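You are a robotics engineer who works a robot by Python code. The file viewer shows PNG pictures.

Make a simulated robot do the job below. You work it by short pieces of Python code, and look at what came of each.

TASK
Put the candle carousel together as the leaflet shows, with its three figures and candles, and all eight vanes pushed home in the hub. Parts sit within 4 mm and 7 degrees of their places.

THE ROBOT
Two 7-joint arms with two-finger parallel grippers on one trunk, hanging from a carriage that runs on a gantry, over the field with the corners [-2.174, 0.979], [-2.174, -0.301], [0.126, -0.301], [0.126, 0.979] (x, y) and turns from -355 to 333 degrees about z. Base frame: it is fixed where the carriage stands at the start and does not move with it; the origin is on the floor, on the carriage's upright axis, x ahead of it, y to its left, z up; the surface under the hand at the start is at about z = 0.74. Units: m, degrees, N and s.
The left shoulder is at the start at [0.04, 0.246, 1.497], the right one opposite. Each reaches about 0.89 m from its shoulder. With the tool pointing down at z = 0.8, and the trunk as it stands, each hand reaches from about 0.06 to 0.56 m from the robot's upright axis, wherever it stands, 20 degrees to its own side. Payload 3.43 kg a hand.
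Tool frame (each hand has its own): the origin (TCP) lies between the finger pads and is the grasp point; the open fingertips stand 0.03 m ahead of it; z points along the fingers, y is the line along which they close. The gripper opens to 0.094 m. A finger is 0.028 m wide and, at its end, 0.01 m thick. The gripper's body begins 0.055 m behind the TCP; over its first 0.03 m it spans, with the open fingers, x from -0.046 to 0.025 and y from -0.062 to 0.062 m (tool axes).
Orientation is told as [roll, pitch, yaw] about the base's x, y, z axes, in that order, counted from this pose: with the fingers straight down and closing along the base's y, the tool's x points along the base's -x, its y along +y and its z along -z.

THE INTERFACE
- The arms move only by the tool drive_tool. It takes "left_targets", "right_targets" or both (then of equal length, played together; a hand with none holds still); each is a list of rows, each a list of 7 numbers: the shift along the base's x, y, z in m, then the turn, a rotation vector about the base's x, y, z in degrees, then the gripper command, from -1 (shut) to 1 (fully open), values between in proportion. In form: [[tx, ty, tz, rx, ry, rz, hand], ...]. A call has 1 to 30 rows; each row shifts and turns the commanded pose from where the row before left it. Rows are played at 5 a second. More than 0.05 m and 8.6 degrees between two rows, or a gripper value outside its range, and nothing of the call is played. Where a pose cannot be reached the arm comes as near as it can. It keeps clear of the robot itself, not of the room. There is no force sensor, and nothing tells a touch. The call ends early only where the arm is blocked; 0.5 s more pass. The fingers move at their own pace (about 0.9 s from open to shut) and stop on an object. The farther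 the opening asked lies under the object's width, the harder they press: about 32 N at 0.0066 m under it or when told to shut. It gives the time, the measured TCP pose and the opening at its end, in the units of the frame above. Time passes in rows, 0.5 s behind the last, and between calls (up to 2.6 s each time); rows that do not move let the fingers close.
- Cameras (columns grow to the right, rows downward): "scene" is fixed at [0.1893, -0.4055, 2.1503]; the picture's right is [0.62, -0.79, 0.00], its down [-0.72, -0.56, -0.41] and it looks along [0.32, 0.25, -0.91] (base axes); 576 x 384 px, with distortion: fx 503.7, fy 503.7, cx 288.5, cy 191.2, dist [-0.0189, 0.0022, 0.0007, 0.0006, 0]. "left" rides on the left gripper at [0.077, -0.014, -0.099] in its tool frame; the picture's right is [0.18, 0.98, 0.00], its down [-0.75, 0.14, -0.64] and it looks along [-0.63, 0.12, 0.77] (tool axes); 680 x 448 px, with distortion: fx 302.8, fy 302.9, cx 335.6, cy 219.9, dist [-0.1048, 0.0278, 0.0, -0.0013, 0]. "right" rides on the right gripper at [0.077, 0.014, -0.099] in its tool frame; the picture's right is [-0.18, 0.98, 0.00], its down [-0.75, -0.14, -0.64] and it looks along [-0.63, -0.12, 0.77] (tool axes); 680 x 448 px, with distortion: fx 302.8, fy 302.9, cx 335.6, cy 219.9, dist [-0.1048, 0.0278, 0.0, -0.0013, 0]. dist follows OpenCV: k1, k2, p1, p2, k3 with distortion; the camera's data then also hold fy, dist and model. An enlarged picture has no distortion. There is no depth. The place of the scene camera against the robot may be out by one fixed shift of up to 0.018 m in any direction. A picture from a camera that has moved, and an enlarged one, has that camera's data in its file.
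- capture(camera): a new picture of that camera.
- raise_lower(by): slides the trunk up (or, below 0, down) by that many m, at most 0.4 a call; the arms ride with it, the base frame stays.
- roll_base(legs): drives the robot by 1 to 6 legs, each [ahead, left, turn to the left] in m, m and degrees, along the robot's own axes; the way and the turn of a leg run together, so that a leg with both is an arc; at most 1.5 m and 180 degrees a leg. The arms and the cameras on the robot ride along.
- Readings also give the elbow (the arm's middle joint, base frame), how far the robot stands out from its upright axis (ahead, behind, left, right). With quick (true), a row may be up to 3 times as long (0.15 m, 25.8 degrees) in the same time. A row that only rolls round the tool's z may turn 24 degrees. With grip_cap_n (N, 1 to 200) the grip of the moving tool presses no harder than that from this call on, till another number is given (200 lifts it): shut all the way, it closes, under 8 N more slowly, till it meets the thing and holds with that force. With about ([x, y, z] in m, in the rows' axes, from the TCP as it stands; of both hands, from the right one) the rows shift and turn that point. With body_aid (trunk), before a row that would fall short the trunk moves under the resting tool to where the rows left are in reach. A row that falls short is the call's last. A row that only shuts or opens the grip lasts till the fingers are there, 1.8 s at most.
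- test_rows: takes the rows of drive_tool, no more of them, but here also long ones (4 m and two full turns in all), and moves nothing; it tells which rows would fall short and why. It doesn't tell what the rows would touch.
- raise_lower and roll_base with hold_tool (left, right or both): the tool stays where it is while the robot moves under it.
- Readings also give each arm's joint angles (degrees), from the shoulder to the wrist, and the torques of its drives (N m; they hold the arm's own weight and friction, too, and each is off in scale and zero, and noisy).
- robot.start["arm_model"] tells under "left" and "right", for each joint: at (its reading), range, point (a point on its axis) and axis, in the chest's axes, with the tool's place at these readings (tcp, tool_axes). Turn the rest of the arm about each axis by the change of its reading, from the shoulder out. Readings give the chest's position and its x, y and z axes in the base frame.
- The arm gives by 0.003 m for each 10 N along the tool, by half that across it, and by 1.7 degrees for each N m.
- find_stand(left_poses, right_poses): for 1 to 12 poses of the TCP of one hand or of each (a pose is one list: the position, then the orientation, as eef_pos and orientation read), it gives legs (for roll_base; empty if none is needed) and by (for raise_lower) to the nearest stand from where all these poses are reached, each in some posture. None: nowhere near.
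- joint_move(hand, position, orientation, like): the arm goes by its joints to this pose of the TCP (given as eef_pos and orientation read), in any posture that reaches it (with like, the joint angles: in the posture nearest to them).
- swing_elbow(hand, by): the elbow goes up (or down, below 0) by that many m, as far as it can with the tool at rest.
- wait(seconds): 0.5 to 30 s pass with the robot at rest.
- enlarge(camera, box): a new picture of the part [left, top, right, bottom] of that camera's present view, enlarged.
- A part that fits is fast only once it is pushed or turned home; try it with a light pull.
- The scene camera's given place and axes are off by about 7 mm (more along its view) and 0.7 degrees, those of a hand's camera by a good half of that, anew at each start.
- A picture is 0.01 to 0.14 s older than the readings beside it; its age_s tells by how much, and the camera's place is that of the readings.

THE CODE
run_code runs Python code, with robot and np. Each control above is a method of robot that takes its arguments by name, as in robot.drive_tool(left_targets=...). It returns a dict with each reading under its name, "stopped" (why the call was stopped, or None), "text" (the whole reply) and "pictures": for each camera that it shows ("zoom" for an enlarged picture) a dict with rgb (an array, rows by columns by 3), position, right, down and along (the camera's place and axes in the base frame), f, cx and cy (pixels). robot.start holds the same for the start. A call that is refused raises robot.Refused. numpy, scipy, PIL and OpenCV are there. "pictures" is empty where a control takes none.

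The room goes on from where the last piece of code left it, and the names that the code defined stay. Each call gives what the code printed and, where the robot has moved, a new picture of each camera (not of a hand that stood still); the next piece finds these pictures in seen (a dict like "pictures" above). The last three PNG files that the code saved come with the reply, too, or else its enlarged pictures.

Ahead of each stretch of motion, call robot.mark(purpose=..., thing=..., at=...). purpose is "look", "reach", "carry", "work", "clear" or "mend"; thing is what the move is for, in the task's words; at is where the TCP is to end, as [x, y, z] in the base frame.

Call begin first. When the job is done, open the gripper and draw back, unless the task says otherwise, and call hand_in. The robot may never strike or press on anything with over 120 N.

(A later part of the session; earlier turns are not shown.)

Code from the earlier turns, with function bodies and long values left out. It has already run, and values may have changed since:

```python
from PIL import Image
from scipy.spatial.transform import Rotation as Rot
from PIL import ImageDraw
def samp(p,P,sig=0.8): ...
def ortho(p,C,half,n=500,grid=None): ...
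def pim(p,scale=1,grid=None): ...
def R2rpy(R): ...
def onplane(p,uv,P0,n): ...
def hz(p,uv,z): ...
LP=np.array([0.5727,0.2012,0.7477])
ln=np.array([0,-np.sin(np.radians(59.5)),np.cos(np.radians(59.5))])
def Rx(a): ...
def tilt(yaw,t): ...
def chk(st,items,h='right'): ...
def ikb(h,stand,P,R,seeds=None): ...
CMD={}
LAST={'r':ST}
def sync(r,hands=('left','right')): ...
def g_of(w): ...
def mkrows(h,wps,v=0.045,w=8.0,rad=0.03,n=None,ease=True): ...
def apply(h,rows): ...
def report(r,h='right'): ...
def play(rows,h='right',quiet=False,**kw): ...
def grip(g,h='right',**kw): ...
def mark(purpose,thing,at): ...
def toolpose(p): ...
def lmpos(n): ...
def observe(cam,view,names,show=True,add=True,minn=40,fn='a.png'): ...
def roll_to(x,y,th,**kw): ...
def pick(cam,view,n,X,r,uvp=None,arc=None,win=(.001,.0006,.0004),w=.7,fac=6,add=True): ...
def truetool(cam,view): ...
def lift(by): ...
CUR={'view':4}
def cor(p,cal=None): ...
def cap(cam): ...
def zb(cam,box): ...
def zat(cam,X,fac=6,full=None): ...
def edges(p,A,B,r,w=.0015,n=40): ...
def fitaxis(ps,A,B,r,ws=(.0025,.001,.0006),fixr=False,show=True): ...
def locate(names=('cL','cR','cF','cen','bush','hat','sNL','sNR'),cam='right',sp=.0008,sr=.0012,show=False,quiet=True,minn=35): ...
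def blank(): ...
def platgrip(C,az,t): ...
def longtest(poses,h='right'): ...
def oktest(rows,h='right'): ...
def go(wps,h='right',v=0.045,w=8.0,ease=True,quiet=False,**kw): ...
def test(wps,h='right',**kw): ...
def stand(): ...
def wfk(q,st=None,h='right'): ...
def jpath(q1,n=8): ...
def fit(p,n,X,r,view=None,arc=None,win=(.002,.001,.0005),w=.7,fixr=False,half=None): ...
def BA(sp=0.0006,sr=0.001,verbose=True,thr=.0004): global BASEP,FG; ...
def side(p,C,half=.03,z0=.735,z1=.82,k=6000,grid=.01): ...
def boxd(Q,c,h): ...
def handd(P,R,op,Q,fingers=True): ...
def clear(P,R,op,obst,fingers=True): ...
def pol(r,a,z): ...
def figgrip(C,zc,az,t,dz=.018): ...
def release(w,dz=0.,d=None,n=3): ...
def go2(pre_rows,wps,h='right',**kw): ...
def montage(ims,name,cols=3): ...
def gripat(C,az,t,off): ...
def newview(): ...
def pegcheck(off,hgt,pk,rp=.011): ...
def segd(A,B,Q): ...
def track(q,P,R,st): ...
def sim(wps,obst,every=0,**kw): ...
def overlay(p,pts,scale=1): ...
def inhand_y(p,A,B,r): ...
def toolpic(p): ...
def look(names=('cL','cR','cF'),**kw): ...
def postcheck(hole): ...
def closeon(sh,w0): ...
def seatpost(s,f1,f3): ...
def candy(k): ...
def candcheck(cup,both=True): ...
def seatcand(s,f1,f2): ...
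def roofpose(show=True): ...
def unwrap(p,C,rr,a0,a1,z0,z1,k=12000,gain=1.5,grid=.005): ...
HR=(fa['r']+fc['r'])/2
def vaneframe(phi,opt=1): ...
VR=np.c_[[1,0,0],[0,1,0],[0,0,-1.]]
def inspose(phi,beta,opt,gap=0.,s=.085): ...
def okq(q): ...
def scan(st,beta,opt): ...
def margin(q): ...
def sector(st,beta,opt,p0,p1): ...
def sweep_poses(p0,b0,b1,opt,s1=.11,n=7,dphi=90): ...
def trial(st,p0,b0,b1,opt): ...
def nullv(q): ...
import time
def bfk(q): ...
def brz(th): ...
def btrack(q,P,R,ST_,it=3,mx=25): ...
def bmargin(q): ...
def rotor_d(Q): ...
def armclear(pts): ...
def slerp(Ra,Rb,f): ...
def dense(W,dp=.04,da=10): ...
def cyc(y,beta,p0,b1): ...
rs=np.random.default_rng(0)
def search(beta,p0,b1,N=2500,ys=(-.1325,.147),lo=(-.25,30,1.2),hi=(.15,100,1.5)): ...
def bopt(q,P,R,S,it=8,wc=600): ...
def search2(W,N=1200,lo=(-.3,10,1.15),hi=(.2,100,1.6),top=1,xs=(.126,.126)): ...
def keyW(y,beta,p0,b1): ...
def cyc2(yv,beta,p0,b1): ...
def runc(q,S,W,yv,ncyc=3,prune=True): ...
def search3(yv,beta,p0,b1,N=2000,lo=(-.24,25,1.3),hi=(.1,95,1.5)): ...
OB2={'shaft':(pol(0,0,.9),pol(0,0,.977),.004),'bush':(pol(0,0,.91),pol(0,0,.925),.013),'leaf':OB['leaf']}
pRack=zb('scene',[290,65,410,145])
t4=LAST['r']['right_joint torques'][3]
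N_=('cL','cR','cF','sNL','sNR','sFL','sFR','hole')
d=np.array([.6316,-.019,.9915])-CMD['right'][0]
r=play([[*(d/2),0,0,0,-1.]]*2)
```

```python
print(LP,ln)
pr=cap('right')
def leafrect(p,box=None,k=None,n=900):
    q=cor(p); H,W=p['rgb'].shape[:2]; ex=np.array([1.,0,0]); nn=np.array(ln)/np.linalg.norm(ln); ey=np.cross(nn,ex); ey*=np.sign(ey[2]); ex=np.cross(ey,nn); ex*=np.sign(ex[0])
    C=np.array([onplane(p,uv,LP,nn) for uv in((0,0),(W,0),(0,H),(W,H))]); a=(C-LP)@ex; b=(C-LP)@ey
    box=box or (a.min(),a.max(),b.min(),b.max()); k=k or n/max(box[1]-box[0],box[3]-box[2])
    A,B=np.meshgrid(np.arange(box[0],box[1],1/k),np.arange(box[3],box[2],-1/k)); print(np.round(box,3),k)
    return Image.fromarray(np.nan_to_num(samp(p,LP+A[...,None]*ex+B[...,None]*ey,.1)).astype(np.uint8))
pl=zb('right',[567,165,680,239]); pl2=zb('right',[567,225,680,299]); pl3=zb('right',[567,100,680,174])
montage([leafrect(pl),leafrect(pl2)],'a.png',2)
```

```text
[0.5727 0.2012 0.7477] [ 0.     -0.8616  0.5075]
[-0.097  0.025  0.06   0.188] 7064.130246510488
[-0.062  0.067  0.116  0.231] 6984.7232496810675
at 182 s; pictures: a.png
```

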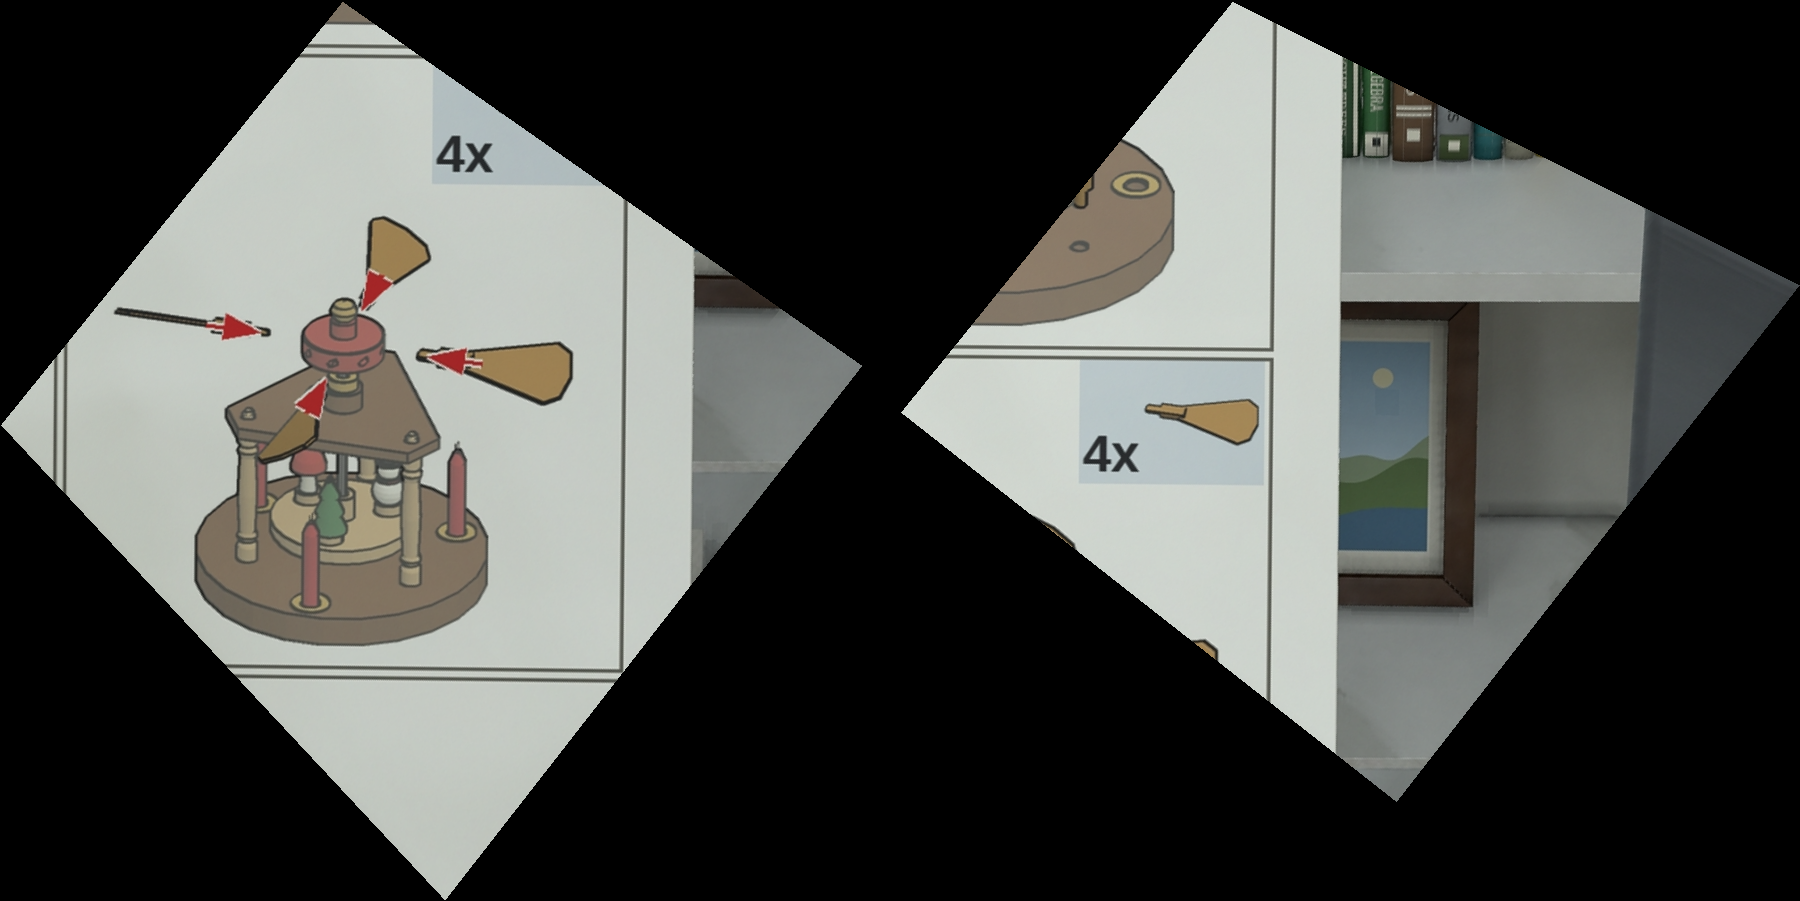

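```python
imL=leafrect(pl,box=(-.074,-.024,.094,.150),k=20000)
def grid_(im,g=50):
    im=im.copy(); d=ImageDraw.Draw(im)
    for u in range(0,im.width,g):
        d.text((u+2,0),str(u),fill=(0,0,255))
        for v in range(0,im.height,g): d.line([u-2,v,u+2,v],fill=(0,0,255)); d.line([u,v-2,u,v+2],fill=(0,0,255))
    for v in range(0,im.height,g): d.text((0,v),str(v),fill=(0,0,255))
    return im
grid_(imL).save('a.png')
```

```text
[-0.074 -0.024  0.094  0.15 ] 20000
at 182 s; pictures: a.png
```

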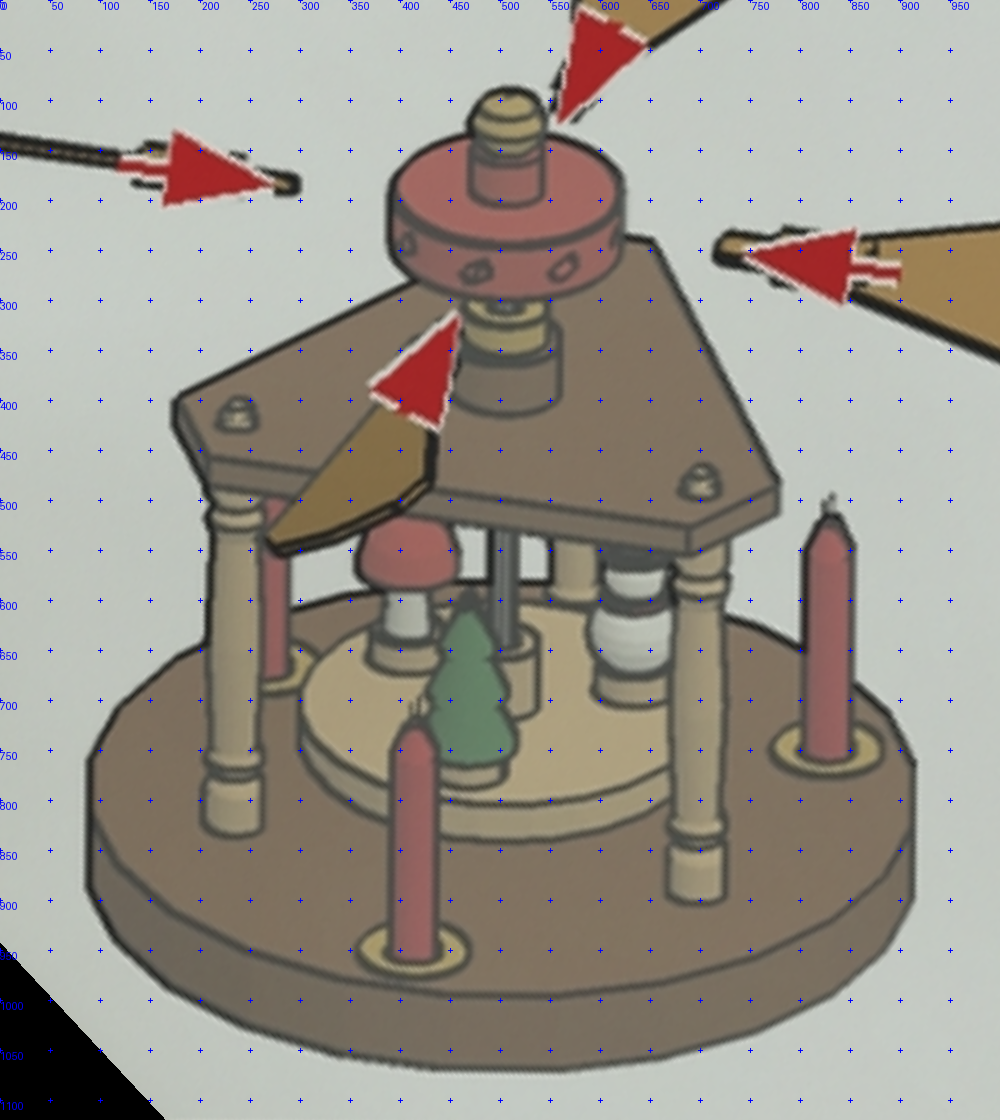

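```python
mark('carry','hub',(.6305,-.0196,.9885))
d=np.array([.6298,-.0202,.9855])-CMD['right'][0]
r=play([[*(d/2),0,0,0,-1.]]*2); print(r['right_joint torques'])
mark('clear','hub',(.6305,-.0196,.9885))
r=play(release(.09,d=(.0007,.0006,.0025),n=4)); print(r['right_joint torques'])
P,R=look(N_)
IMS=[]; pz=zb('right',[200,60,509,264]); pHubP=pz
fit(pz,'top far',(.631,-.019,.975),HR,arc=(-30,120),fixr=True,win=(.0015,.0007))
fit(pz,'bottom near',(.631,-.019,.9565),HR,arc=(165,290),fixr=True,win=(.0015,.0007))
pz2=zb('right',[270,70,420,169])
montage([pim(pz),unwrap(pz2,(.631,-.019),.035,180,275,.953,.978)],'a.png',2)
```

```text
t182.5 right [ 0.6325 -0.0193  0.9875] [-0.1, 0.2, 47.3] open 0.0696 | meas-cmd mm [2.7 0.9 2. ] deg [-0.2  0.1 -0.2] | q [0, 58, -31, 91, -60, -33, 82] elb [ 0.5  -0.24  1.38] chest z 1.5743 
[7.58, 13.0, 5.39, 4.18, -0.06, 0.06, -0.31]
t183.4 right [ 0.6295 -0.0194  0.987 ] [0.4, 0.0, 47.3] open 0.0899 | meas-cmd mm [-1.   0.2 -1. ] deg [ 0.3  0.3 -0.2] | q [0, 58, -30, 91, -60, -32, 81] elb [ 0.5  -0.24  1.38] chest z 1.5741 
[9.73, 12.46, 6.27, 5.23, -0.08, 0.04, -0.27]
view 69 ['cL', 'sNL', 'sNR', 'sFR', 'hole'] maxres mm 0.33 tool [ 0.6297 -0.0199  0.9879] [ 0.47 -0.09 47.43] tool-cmd mm [-0.81 -0.34 -0.09]
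right top far [ 0.6308 -0.0191  0.975 ] 0.03484 53 0.094
right bottom near [ 0.6309 -0.0192  0.9565] 0.03484 90 0.044
at 183 s; pictures: scene, right, a.png
```

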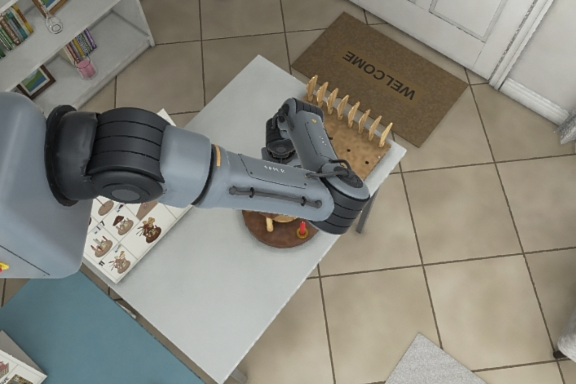

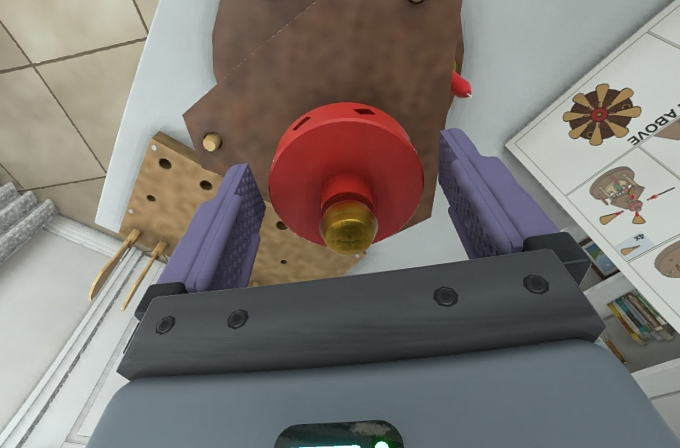

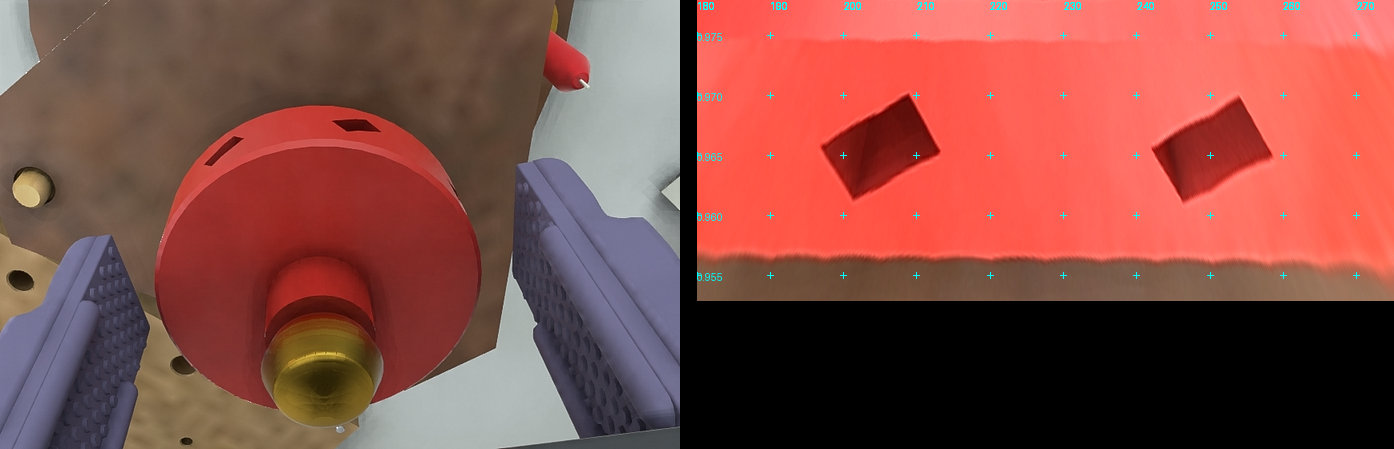

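```python
ZS=.9656; blank()
qn=np.array(LAST['r']['right_joint angles']); stn=np.array(stand()); print(stn)
def rel(P,R,Sa,Sb):
    "pose at stand Sb that has the same place on the robot as (P,R) has at stand Sa (batch over Sa)"
    Ra=brz(Sb[2]-Sa[:,2]); return np.einsum('nij,nj->ni',Ra,P-Sa[:,[0,1,3]])+Sb[[0,1,3]],Ra@R
def search4(yv,beta,p0,b1,N=1500,lo=(-.26,40,1.36),hi=(-.12,65,1.47),ncyc=4):
    S=np.c_[np.full(N,.126),rs.uniform(lo,hi,(N,3))]
    W=cyc2(yv,beta,p0,b1); i0=[i for i,w in enumerate(W) if w[2]][0]; W=W[i0:]+W[:i0]
    G=W[2]; sh=S[:,[0,1,3]]+brz(S[:,2])@np.array([.04,-.246,0]); S=S[np.linalg.norm(sh-(G[0]-.19*G[1][:,2]),axis=1)<.69]; N=len(S)
    Pe,Re=rel(W[0][0],W[0][1],S,stn); Pa,Ra=CMD['right']; Pa=Pa+[0,0,.06]; q=np.tile(qn,(N,1)); Sn=np.tile(stn,(N,1)); rv=Rot.from_matrix(Re@Ra.T).as_rotvec()
    for f in np.linspace(0,1,14): q,e,pts=btrack(q,Pa+f*(Pe-Pa),Rot.from_rotvec(rv*f).as_matrix()@Ra,Sn,it=2)
    o=runc(q,S,W,yv,ncyc)
    if o is None or len(o[0])==0: return None
    q,S,M,Cc,q0=o; sc=np.minimum(M.min(1),Cc*600); i=np.argmax(sc)
    return (round(float(sc[i]),1),S[i].round(3).tolist(),'q0',q0[i].round(0).astype(int).tolist(),'q1',q[i].round(0).astype(int).tolist(),'M',M[i].round(0).astype(int).tolist(),round(float(Cc[i]),3))
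t0=time.time()
for yv in(-.19,-.25,-.31):
  for beta in(26,30):
    for b1 in(-30,-45):
        print(yv,beta,b1,search4(yv,beta,-65,b1,N=900))
print(time.time()-t0)
```

```text
[ 0.1259  0.1314 37.7122  1.5741]
-0.19 26 -30 (12.0, [0.126, -0.258, 58.104, 1.396], 'q0', [23, 55, -18, 58, -50, -44, 108], 'q1', [20, 52, -10, 59, -49, -48, 102], 'M', [12, 12, 99, 13, 34, 52, 44], 0.037)
-0.19 26 -45 None
-0.19 30 -30 (12.5, [0.126, -0.245, 54.94, 1.39], 'q0', [23, 53, -20, 62, -45, -47, 105], 'q1', [21, 51, -14, 62, -44, -49, 100], 'M', [13, 18, 99, 12, 39, 54, 47], 0.024)
-0.19 30 -45 (11.2, [0.126, -0.255, 46.603, 1.366], 'q0', [39, 43, -28, 55, -44, -52, 97], 'q1', [42, 45, -35, 55, -46, -48, 103], 'M', [27, 36, 99, 11, 33, 59, 35], 0.022)
-0.25 26 -30 (11.1, [0.126, -0.244, 57.43, 1.4], 'q0', [12, 62, -14, 63, -49, -36, 111], 'q1', [10, 60, -9, 63, -49, -39, 107], 'M', [11, 15, 99, 13, 35, 51, 45], 0.039)
-0.25 26 -45 (14.5, [0.126, -0.225, 48.035, 1.399], 'q0', [28, 51, -21, 56, -48, -42, 98], 'q1', [29, 52, -23, 56, -48, -42, 99], 'M', [19, 30, 99, 15, 34, 51, 48], 0.037)
-0.25 30 -30 (12.3, [0.126, -0.233, 53.863, 1.39], 'q0', [14, 60, -16, 67, -45, -40, 107], 'q1', [12, 58, -11, 67, -45, -42, 104], 'M', [13, 19, 99, 12, 39, 53, 48], 0.025)
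-0.25 30 -45 (16.3, [0.126, -0.243, 51.135, 1.417], 'q0', [21, 53, -20, 60, -40, -42, 98], 'q1', [21, 53, -21, 60, -40, -42, 99], 'M', [21, 33, 99, 17, 43, 51, 51], 0.027)
-0.31 26 -30 (12.4, [0.126, -0.256, 55.945, 1.39], 'q0', [6, 66, -12, 66, -49, -32, 112], 'q1', [4, 63, -6, 66, -50, -35, 108], 'M', [13, 16, 99, 12, 34, 53, 46], 0.037)
-0.31 26 -45 (17.8, [0.126, -0.238, 52.224, 1.424], 'q0', [14, 59, -16, 59, -44, -34, 101], 'q1', [11, 56, -9, 59, -45, -37, 96], 'M', [18, 22, 99, 18, 39, 48, 53], 0.039)
-0.31 30 -30 (13.5, [0.126, -0.239, 54.436, 1.402], 'q0', [3, 65, -12, 68, -42, -33, 109], 'q1', [-1, 58, 1, 68, -43, -39, 99], 'M', [14, 14, 99, 14, 41, 52, 50], 0.025)
-0.31 30 -45 (17.7, [0.126, -0.254, 55.463, 1.443], 'q0', [6, 60, -15, 62, -36, -33, 103], 'q1', [4, 57, -8, 62, -36, -36, 98], 'M', [18, 27, 99, 21, 48, 47, 53], 0.029)
12.466685771942139
at 183 s; pictures: z.png
```

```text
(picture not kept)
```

```python
BETA=28.; B1=-45.; YS=-.23; HEAD=50.; ZC=1.41; YV=-.25
OUT=np.array([(0,.006),(.02,.007),(.06,.02),(.098,.031),(.114,.024),(.12,.01),(.12,0)])
def bladepts():
    t=np.linspace(0,len(OUT)-1,40); s=np.interp(t,range(len(OUT)),OUT[:,0]); w=np.interp(t,range(len(OUT)),OUT[:,1])
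    return np.concatenate([np.c_[w*k,0*s,-s] for k in(-1,-.5,0,.5,1)])   # vane frame (w,n,a), origin at the shoulder
BP=bladepts()
def vanepts(phi): return pol(.035,phi,ZS)+BP@vaneframe(phi).T
def rackpts(y,x=.981): return np.array([x,y,.7618])+BP@VR.T
def roofpts():
    Q=[]
    for a in(70.8,190.8,310.8):
        for f in np.linspace(0,1,10): Q+= [pol(.101,a+13,.9065)*(1-f)+f*pol(.101,a+107,.9065),pol(.101,a-13,.9065)*(1-f)+f*pol(.101,a+13,.9065)]
        Q.append(pol(.084,a,.913))
    for n in('cL','cR','cF'): c=lmpos(n); Q+=[np.r_[c[:2],z] for z in(.84,.86)]
    return np.array(Q)
RP=roofpts()
def hc(P,R,op,Q):
    D=handd(P,R,op,Q); k=min(D,key=lambda k:D[k].min()); return k,round(float(D[k].min())*1e3)
for u,(P,R) in zip(np.r_[-1,np.linspace(0,1,7)],[inspose(-65,BETA,1,.03)]+sweep_poses(-65,BETA,B1,1,s1=.105,dphi=-90)):
    ph=-65-90*max(u,0); print(round(u,2),'cw',hc(P,R,.012,vanepts(ph-45)),'ccw',hc(P,R,.012,vanepts(ph+45)),'own',hc(P,R,.012,vanepts(ph)),'roof',hc(P,R,.012,RP))
Rg=tilt(0,BETA); G=np.array([.981,0,.847]); print('rack',hc(G,Rg,.016,rackpts(.04)),hc(G,Rg,.016,rackpts(0)))
Sr=np.array([.126,-.1325-YV+YS,HEAD,ZC]); PRE=np.array([.961,-.1325,.932])
Pe,Re=rel(PRE,Rg,Sr[None],stn); Pe,Re=Pe[0],Re[0]; print(Sr,Pe,R2rpy(Re))
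P0=CMD['right'][0]
w=[(P0+[.01,0,.06],None,g_of(.09),.03),((.70,-.035,1.08),slerp(CMD['right'][1],Re,.25),g_of(.07)),(Pe,Re,g_of(.018))]
OB3=dict(OB2); OB3['knob']=(pol(0,0,.96),pol(0,0,.993),.012)
for a in range(0,180,30): OB3['h%d'%a]=(pol(.025,a,.9656),pol(.025,a+180,.9656),.01)
sim(w,OB3,every=3)
```

```text
-1.0 cw ('fing', 58) ccw ('tip', 49) own ('fing', 6) roof ('fing', 46)
0.0 cw ('body', 42) ccw ('tip', 33) own ('fing', 6) roof ('fing', 32)
0.17 cw ('tip', 43) ccw ('tip', 35) own ('fing', 6) roof ('fing', 39)
0.33 cw ('tip', 40) ccw ('tip', 38) own ('fing', 6) roof ('tip', 46)
0.5 cw ('tip', 39) ccw ('tip', 43) own ('fing', 6) roof ('tip', 49)
0.67 cw ('tip', 40) ccw ('fing', 48) own ('fing', 6) roof ('tip', 47)
0.83 cw ('tip', 42) ccw ('motor', 50) own ('fing', 6) roof ('tip', 40)
1.0 cw ('tip', 45) ccw ('motor', 41) own ('tip', 6) roof ('tip', 39)
rack ('fing', 12) ('tip', 8)
[ 0.126  -0.1125 50.      1.41  ] [ 0.9375 -0.0658  1.0961] [  0.     -28.     -12.2878]
0 [-1, 59, -30, 93, -61, -32, 83] [ 0.5  -0.25  1.39]
3 [-1, 67, -23, 100, -66, -29, 96] [ 0.52 -0.27  1.43]
6 [3, 65, -19, 89, -60, -32, 103] [ 0.52 -0.25  1.42]
9 [16, 57, -19, 69, -51, -39, 102] [ 0.54 -0.21  1.4 ]
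12 rows; end q [23, 53, -21, 59, -44, -41, 99] elbow [ 0.56 -0.18  1.39] {'shaft:tip': (40, 0), 'bush:tip': (49, 0), 'knob:tip': (27, 2), 'h0:tip': (16, 0), 'h30:tip': (28, 0), 'h60:tip': (30, 0), 'h90:tip': (17, 0), 'h120:tip': (10, 0), 'h150:tip': (9, 0)}
every row is in reach
at 183 s; pictures: scene
```

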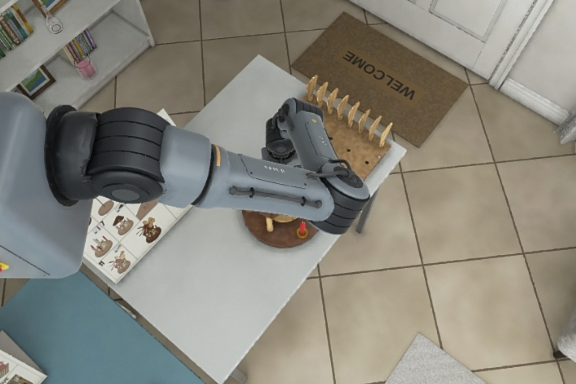

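```python
mark('reach','first vane',PRE)
w=[(P0+[0,0,.045],None,g_of(.09),.03),((.69,-.03,1.075),slerp(CMD['right'][1],Re,.22),g_of(.07)),(Pe,Re,g_of(.018))]
go(w)
leg=roll_to(.1255,Sr[1],HEAD); print(leg)
r=robot.roll_base(legs=[leg]); LAST['r']=r; sync(r); report(r); print(r['text'][:300]); print(stand(),r['left_eef_pos'],r['left_elbow'])
blank()
```

```text
t186.8 right [ 0.9384 -0.065   1.0972] [0.2, -28.1, -12.5] open 0.0234 | meas-cmd mm [0.9 0.8 1.1] deg [ 0.2 -0.1 -0.1] | q [24, 52, -20, 58, -44, -42, 98] elb [ 0.56 -0.18  1.39] chest z 1.5741 
[-0.16990810064311307, -0.17690872698137947, 12.5]
t188.9 right [ 0.9596 -0.1284  1.0966] [0.2, -28.0, 0.0] open 0.0172 | meas-cmd mm [0. 0. 0.] deg [0. 0. 0.] | q [24, 52, -20, 58, -44, -42, 98] elb [ 0.61 -0.32  1.39] chest z 1.5733 
clock: 188.9
left_eef_pos: [0.076, 0.5772, 1.2442]
left_orientation: [-0.1, -35.1, 78.2]
left_opening: 0.0942
left_joint angles: [6.8, 4.8, 24.5, 112.4, 5.7, -85.5, -2.3]
left_joint torques: [10.63, 7.43, 0.84, 5.53, -0.08, 0.49, -0.16]
left_elbow: [-0.0258, 0.1513, 1.2417]
right_eef_pos: [0.9596, -
(0.1231, -0.1142, np.float64(50.18856046784463), 1.5733) [0.076, 0.5772, 1.2442] [-0.0258, 0.1513, 1.2417]
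at 189 s; pictures: scene, right, left, z.png
```

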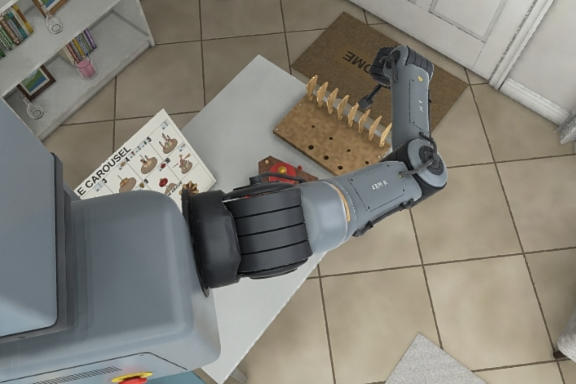

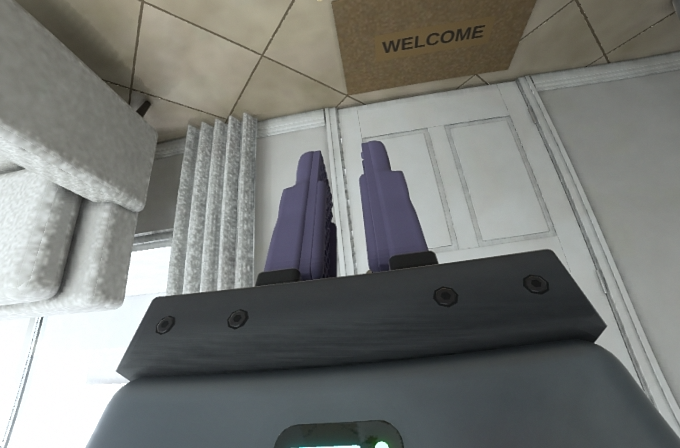

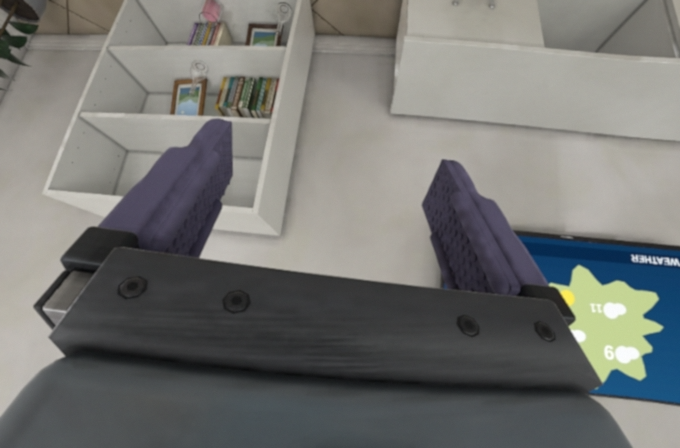

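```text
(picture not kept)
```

```python
fs_=cap('scene'); print('shelf foot',hz(fs_,(155,46),0),hz(fs_,(43,138),0))
mark('reach','first vane',PRE)
r=lift(ZC-stand()[3]); print(stand())
P,R=look(('sNL','sNR','sFL','sFR','hole'))
pr=cap('right'); 
pz=zb('right',[230,0,450,145])
montage([pim(pr,1.3,50),pim(pz,1.3,50)],'a.png',2)
```

```text
shelf foot [1.1711 1.3202 0.    ] [0.4148 1.352  0.    ]
t191.4 right [ 0.9594 -0.1286  0.9328] [0.1, -28.1, 0.1] open 0.0172 | meas-cmd mm [-0.2 -0.2 -0.5] deg [-0.1 -0.1  0.1] | q [24, 52, -21, 58, -43, -42, 98] elb [ 0.61 -0.32  1.23] chest z 1.4109 
(0.122, -0.1132, np.float64(50.20103124072247), 1.4109)
view 70 [] maxres mm None tool [ 0.9592 -0.1283  0.933 ] [  0.08 -28.08   0.15] tool-cmd mm [-0.36  0.07 -0.31]
at 191 s; pictures: scene, right, left, a.png
```

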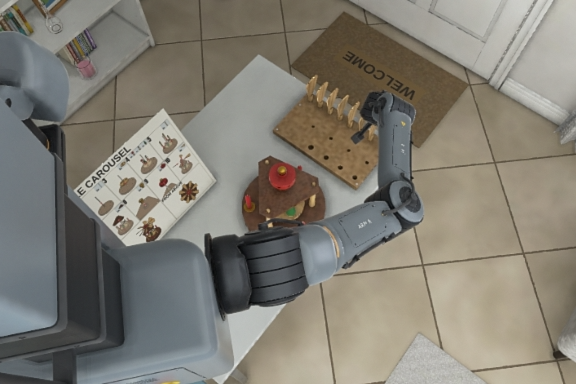

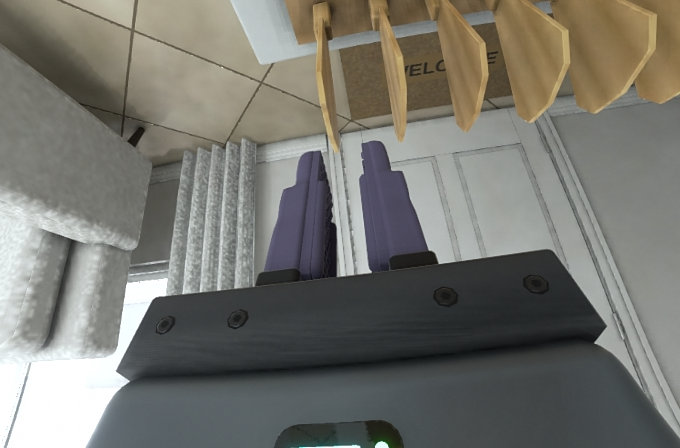

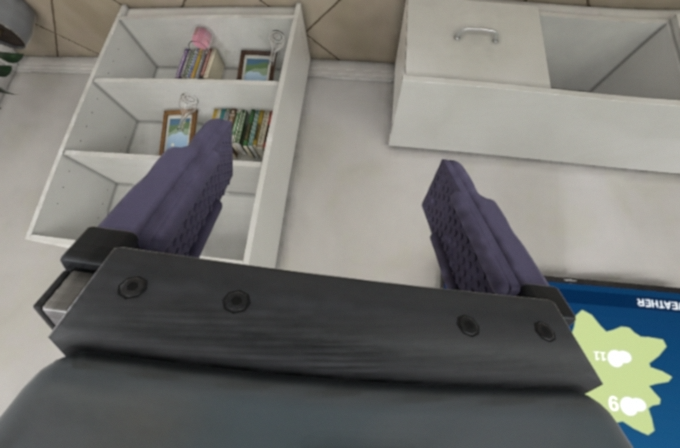

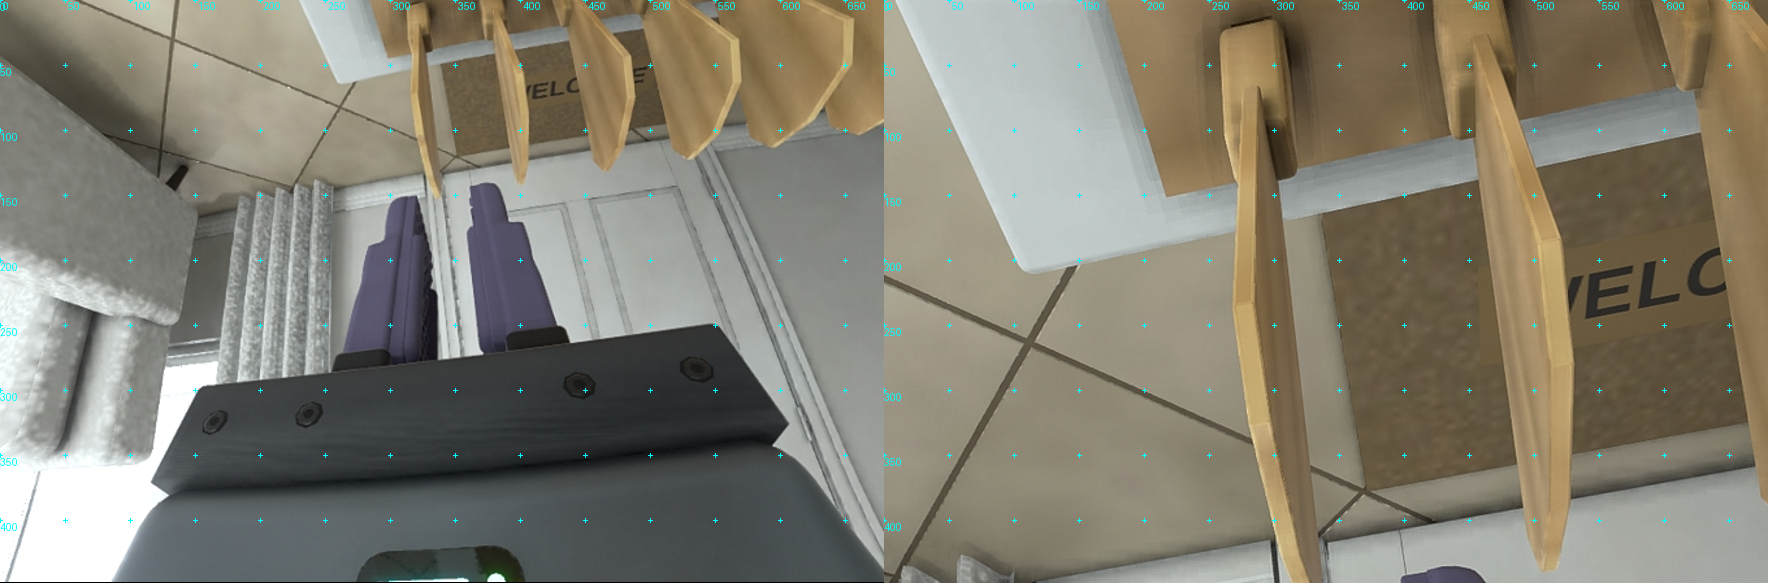

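```python
def rect(p,O,ex,ey,a0,a1,b0,b1,k=6000,grid=.01,gain=1.,lab=(0,0)):
    A,B=np.meshgrid(np.arange(a0,a1,1/k),np.arange(b1,b0,-1/k)); im=Image.fromarray(np.clip(np.nan_to_num(samp(p,np.array(O)+A[...,None]*np.array(ex)+B[...,None]*np.array(ey),.1))*gain,0,255).astype(np.uint8)); d=ImageDraw.Draw(im)
    for b in np.arange(np.ceil(b0/grid)*grid,b1,grid):
        y=(b1-b)*k; d.text((0,y-5),'%g'%round(b*1e3,1),fill=(0,255,255))
        for a in np.arange(np.ceil(a0/grid)*grid,a1,grid):
            x=(a-a0)*k; d.line([x-2,y,x+2,y],fill=(0,255,255)); d.line([x,y-2,x,y+2],fill=(0,255,255)); d.text((x-8,0),'%g'%round(a*1e3,1),fill=(0,255,255))
    return im
VY=[-.1325+.04*i for i in range(8)]
pV3=zb('right',[420,0,640,145]); pV4=pz; pV5=zb('right',[460,0,680,145])
ims=[rect(pV3,(0,VY[3]-.0015,0),(1,0,0),(0,0,1),.94,1.02,.755,.89),rect(pV5,(0,VY[4]-.0015,0),(1,0,0),(0,0,1),.94,1.02,.755,.89),rect(pRack,(0,VY[3]-.0015,0),(1,0,0),(0,0,1),.94,1.02,.755,.89)]
montage(ims,'a.png',3)
montage([ortho(pRack,(.98,y,.7618),.02,380,.01) for y in VY[1::2]]+[ortho(pV4,(.98,VY[0],.7618),.02,380,.01)],'b.png',5)
```

```text
at 191 s; pictures: a.png, b.png
```

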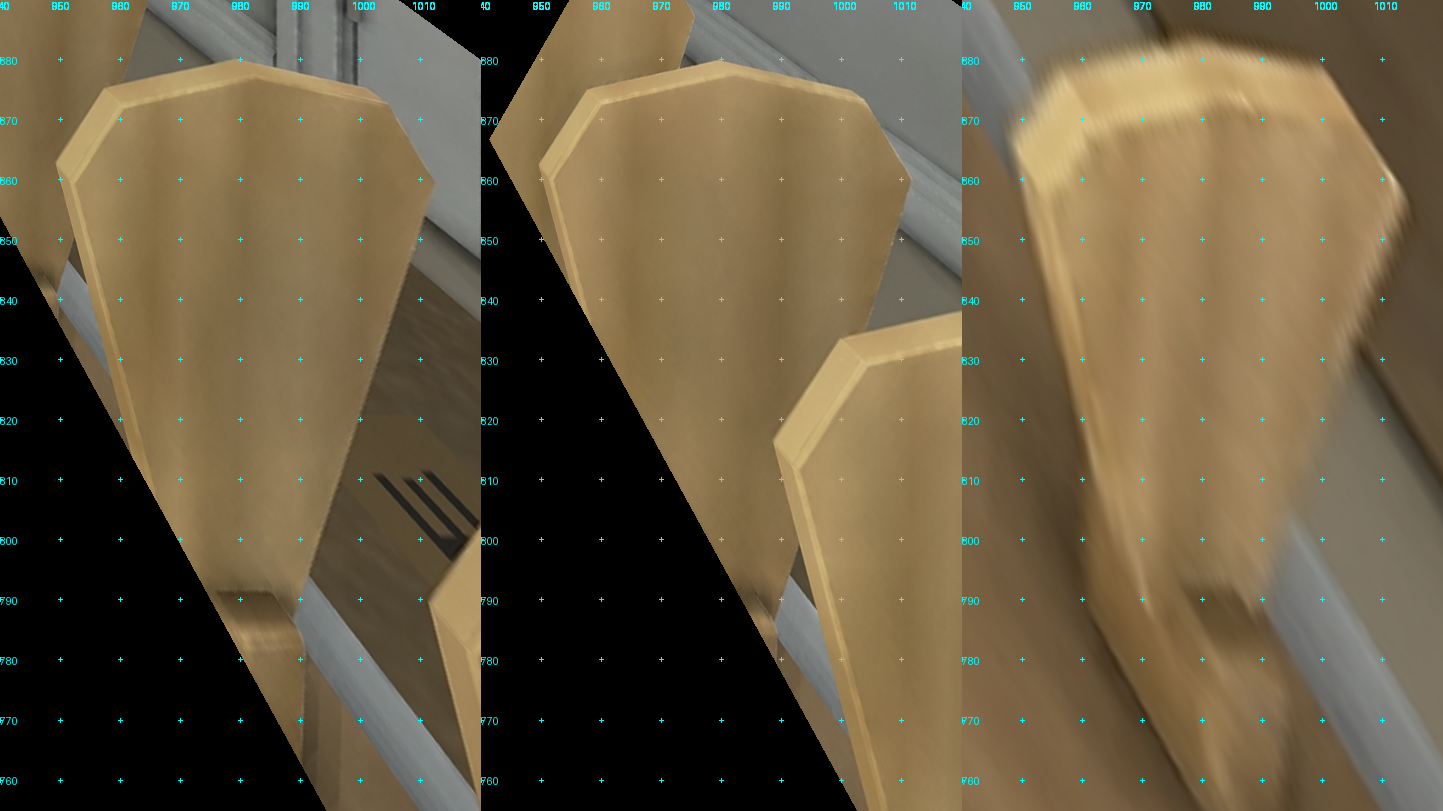

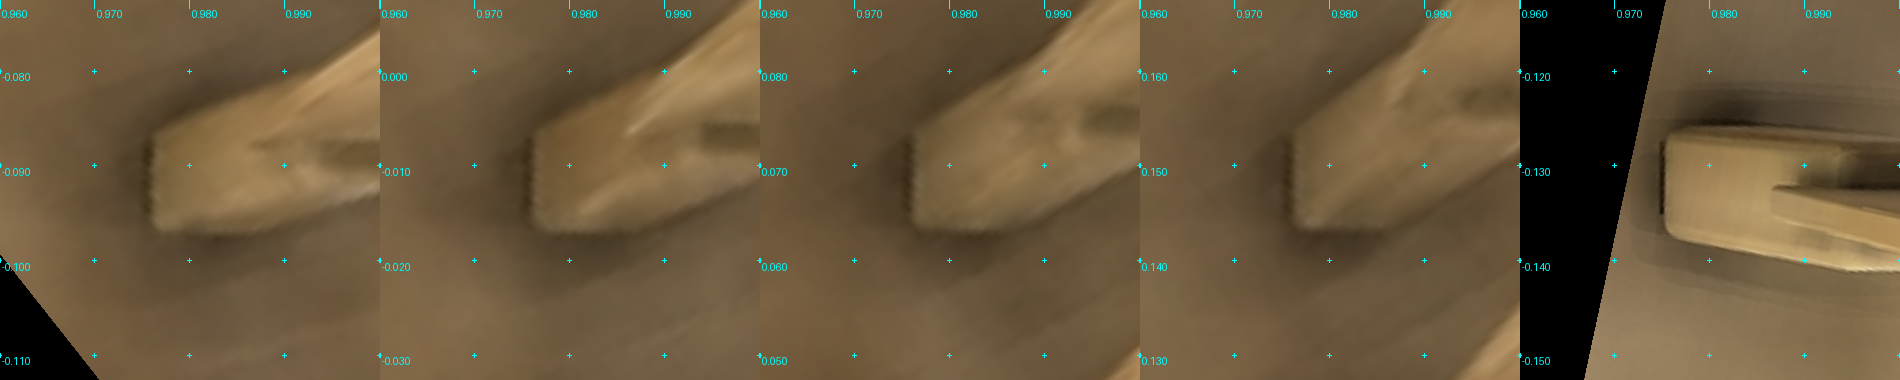

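```python
VY=[-.1317+.04*i for i in range(8)]; VX=.9813; Rg=tilt(0,BETA)
G=np.array([VX,VY[0],.847]); mark('reach','first vane',G)
go([(G+[-.014,0,.06],Rg,g_of(.016),.025),(G,Rg,g_of(.016),.03)])
P,R=look(('sFL','sFR'))
pr=cap('right'); pG0=zb('right',[270,0,420,99]); pG1=zb('right',[230,60,460,212])
montage([pim(pr),pim(pG0,1,50),pim(pG1,1,50),ortho(pG0,(.98,VY[0],.7618),.02,440,.01)],'a.png',2)
```

```text
t193.2 right [ 0.9813 -0.1309  0.8483] [-0.4, -28.1, 0.2] open 0.0165 | meas-cmd mm [0.  0.8 1.3] deg [-0.4 -0.1  0. ] | q [37, 40, -29, 24, -27, -29, 78] elb [ 0.61 -0.23  1.22] chest z 1.4109 
view 71 ['sFR'] maxres mm 0.02 tool [ 0.9804 -0.1315  0.8478] [ -0.33 -28.08   0.25] tool-cmd mm [-0.89  0.24  0.83]
at 193 s; pictures: scene, right, a.png
```

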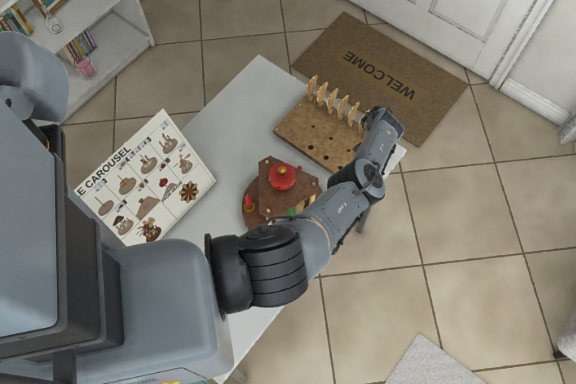

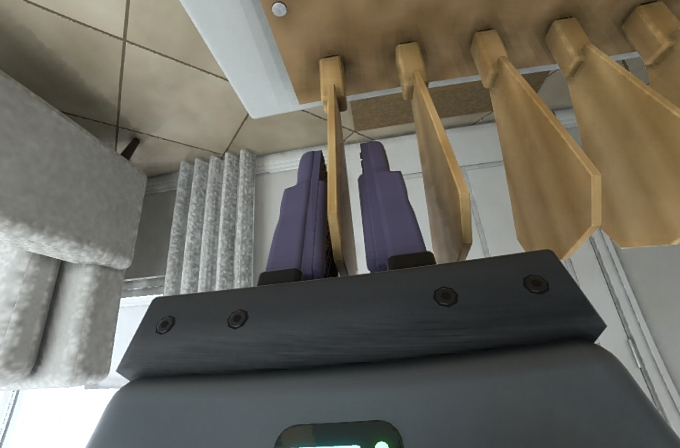

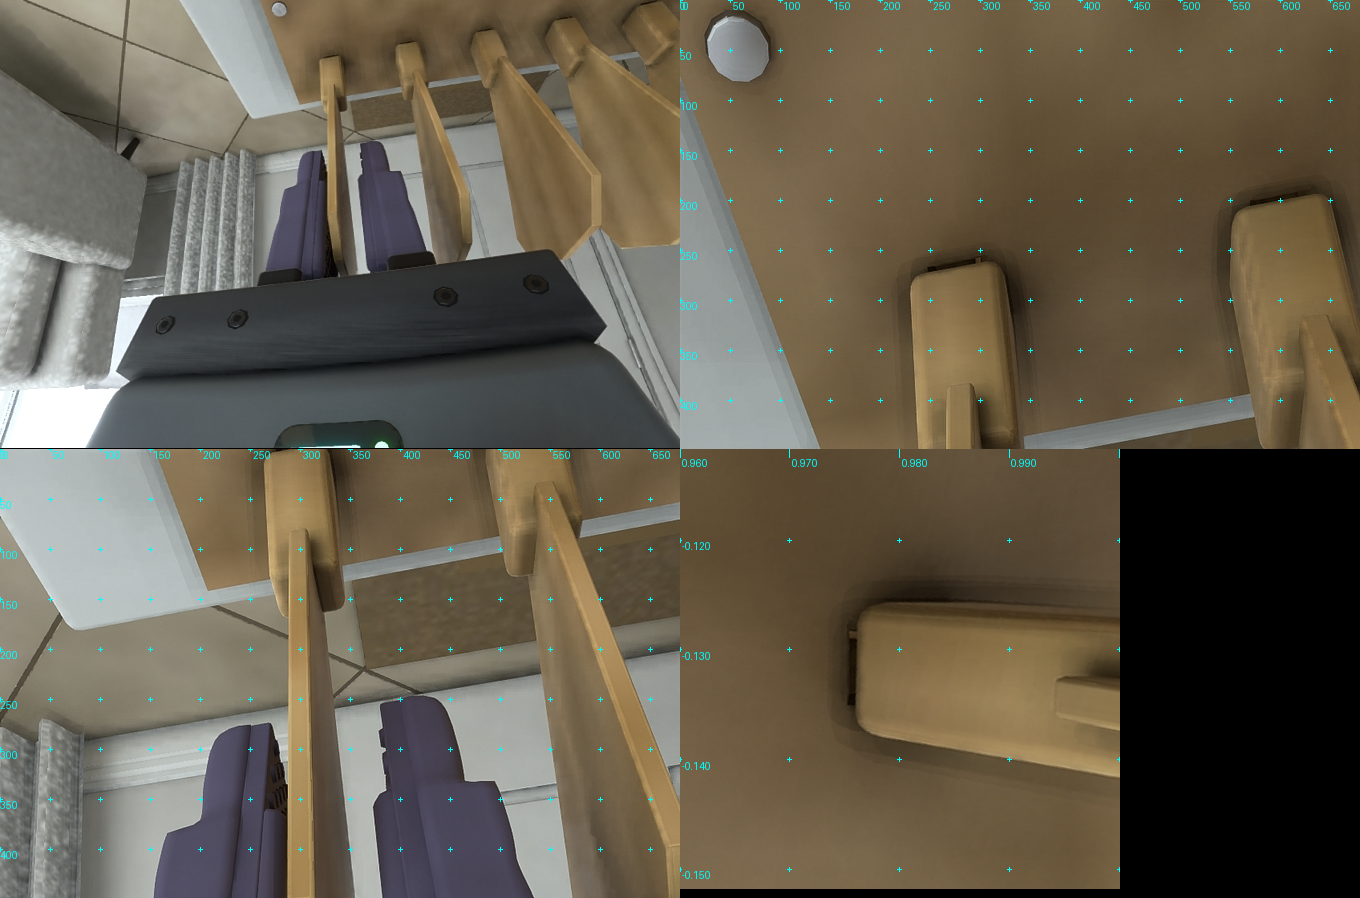

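```python
TG0=CUR['tool']
r=play([[0,0,0,0,0,0,-1.]]*3)
P,R=look(('sFL','sFR')); TG1=(P,R); pG2=zb('right',[275,20,388,95]); pG3=zb('right',[280,160,393,235])
mark('carry','first vane',G+[0,0,.03])
r=go([(G+[0,0,.03],Rg,None,.015)])
newview(); pG4=zb('right',[275,20,388,95]); pG5=zb('right',[280,160,393,235])
montage([pim(p,1,50) for p in(pG2,pG4,pG3,pG5)],'a.png',2)
```

```text
t194.3 right [ 0.9812 -0.1305  0.8483] [-0.3, -28.1, 0.2] open 0.0066 | meas-cmd mm [-0.1  1.2  1.3] deg [-0.3 -0.1  0.1] | q [37, 40, -29, 24, -27, -29, 78] elb [ 0.61 -0.23  1.22] chest z 1.4109 
view 72 ['sFR'] maxres mm 0.02 tool [ 0.9803 -0.1311  0.8478] [ -0.24 -28.08   0.22] tool-cmd mm [-0.97  0.63  0.8 ]
t195.6 right [ 0.981  -0.1314  0.8761] [-0.3, -28.1, 0.1] open 0.0066 | meas-cmd mm [-0.3  0.3 -0.9] deg [-0.3 -0.1 -0. ] | q [32, 45, -26, 37, -32, -34, 84] elb [ 0.61 -0.27  1.22] chest z 1.4109
at 196 s; pictures: scene, right, a.png
```

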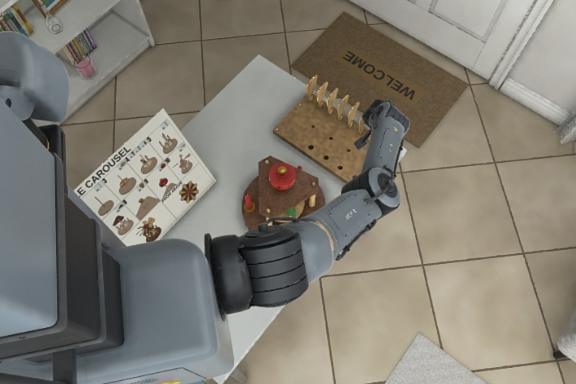

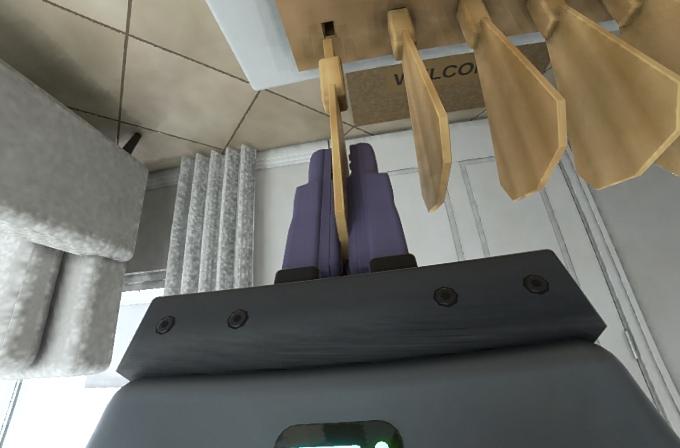

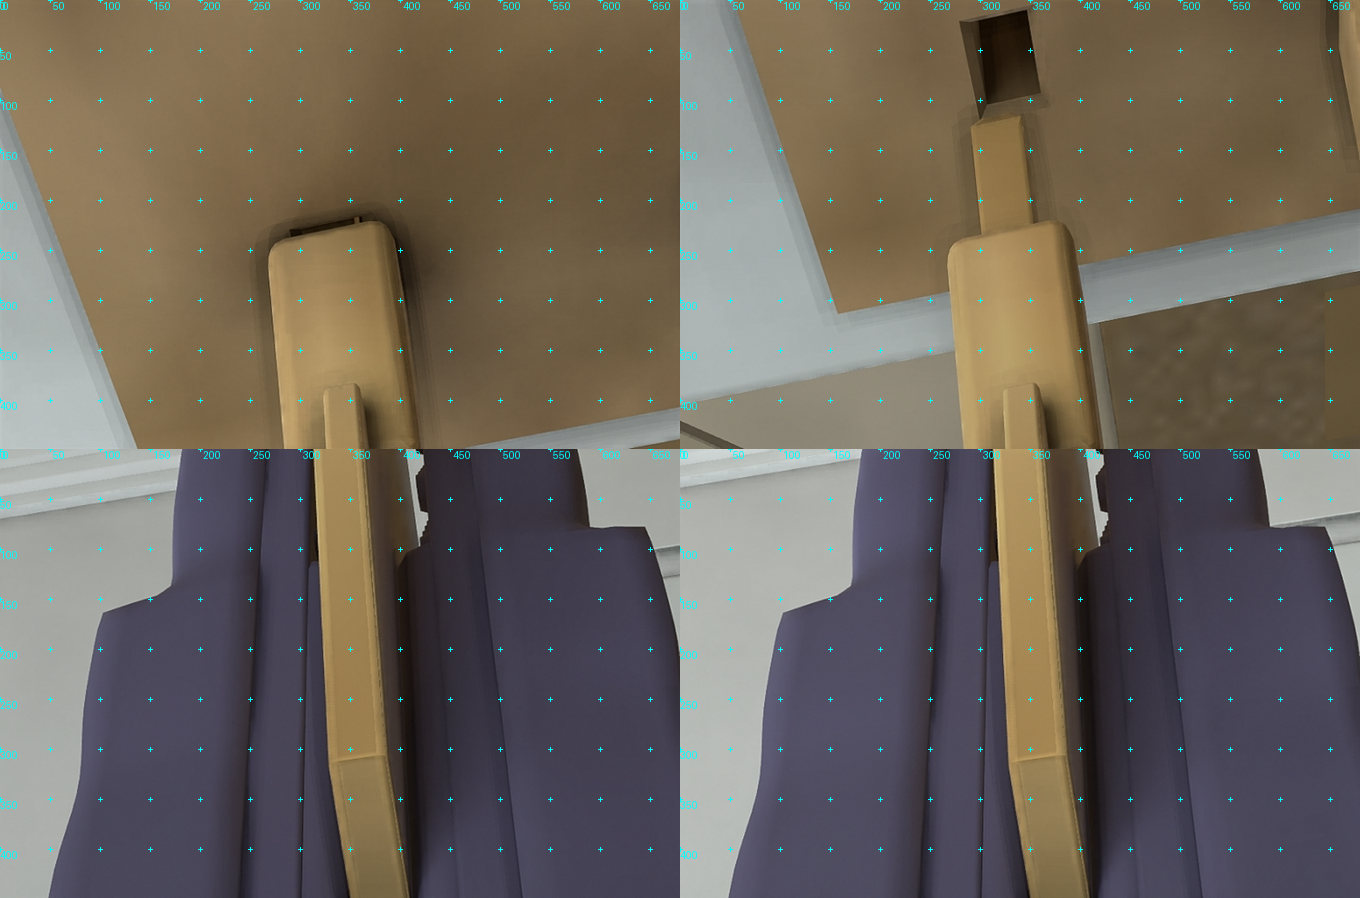

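```python
P,R=look(('sFL','sFR')); pG6=zb('right',[275,10,388,85]); pS1=pG6
im1=ortho(pG6,(.9813,VY[0],.7618),.012,440,.005)
# vane frame in the tool frame, from the grip pose
Pt,Rt=TG1; VO=(np.array([VX,-.1313,.7618])-Pt)@Rt; VRt=Rt.T@VR; print(VO,VRt)
tp=toolpic(pG4)
im2=rect(tp,VO-.004*VRt[:,0],VRt[:,1]*-1,VRt[:,2],-.008,.008,-.03,.03,k=14000,grid=.005)
im3=rect(tp,VO-.0055*VRt[:,0],VRt[:,1]*-1,VRt[:,2],-.008,.008,-.03,.03,k=14000,grid=.005)
pz=zb('right',[440,0,680,158]); im4=rect(pz,(0,VY[3]-.0055,0),(1,0,0),(0,0,1),.965,.998,.755,.80,k=14000,grid=.005)
pz=zb('right',[460,0,610,99]); im5=rect(pz,(0,VY[3]-.0055,0),(1,0,0),(0,0,1),.965,.998,.755,.80,k=14000,grid=.005)
montage([im1,im2,im3,im5],'a.png',4)
```

```text
view 74 [] maxres mm None tool [ 0.9812 -0.1315  0.8764] [ -0.3  -28.06   0.31] tool-cmd mm [-0.12  0.2  -0.64]
[0.0396 0.0001 0.0763] [[-0.8823 -0.0034  0.4706]
 [-0.0019  1.      0.0036]
 [ 0.4706 -0.0023  0.8823]]
at 196 s; pictures: a.png
```

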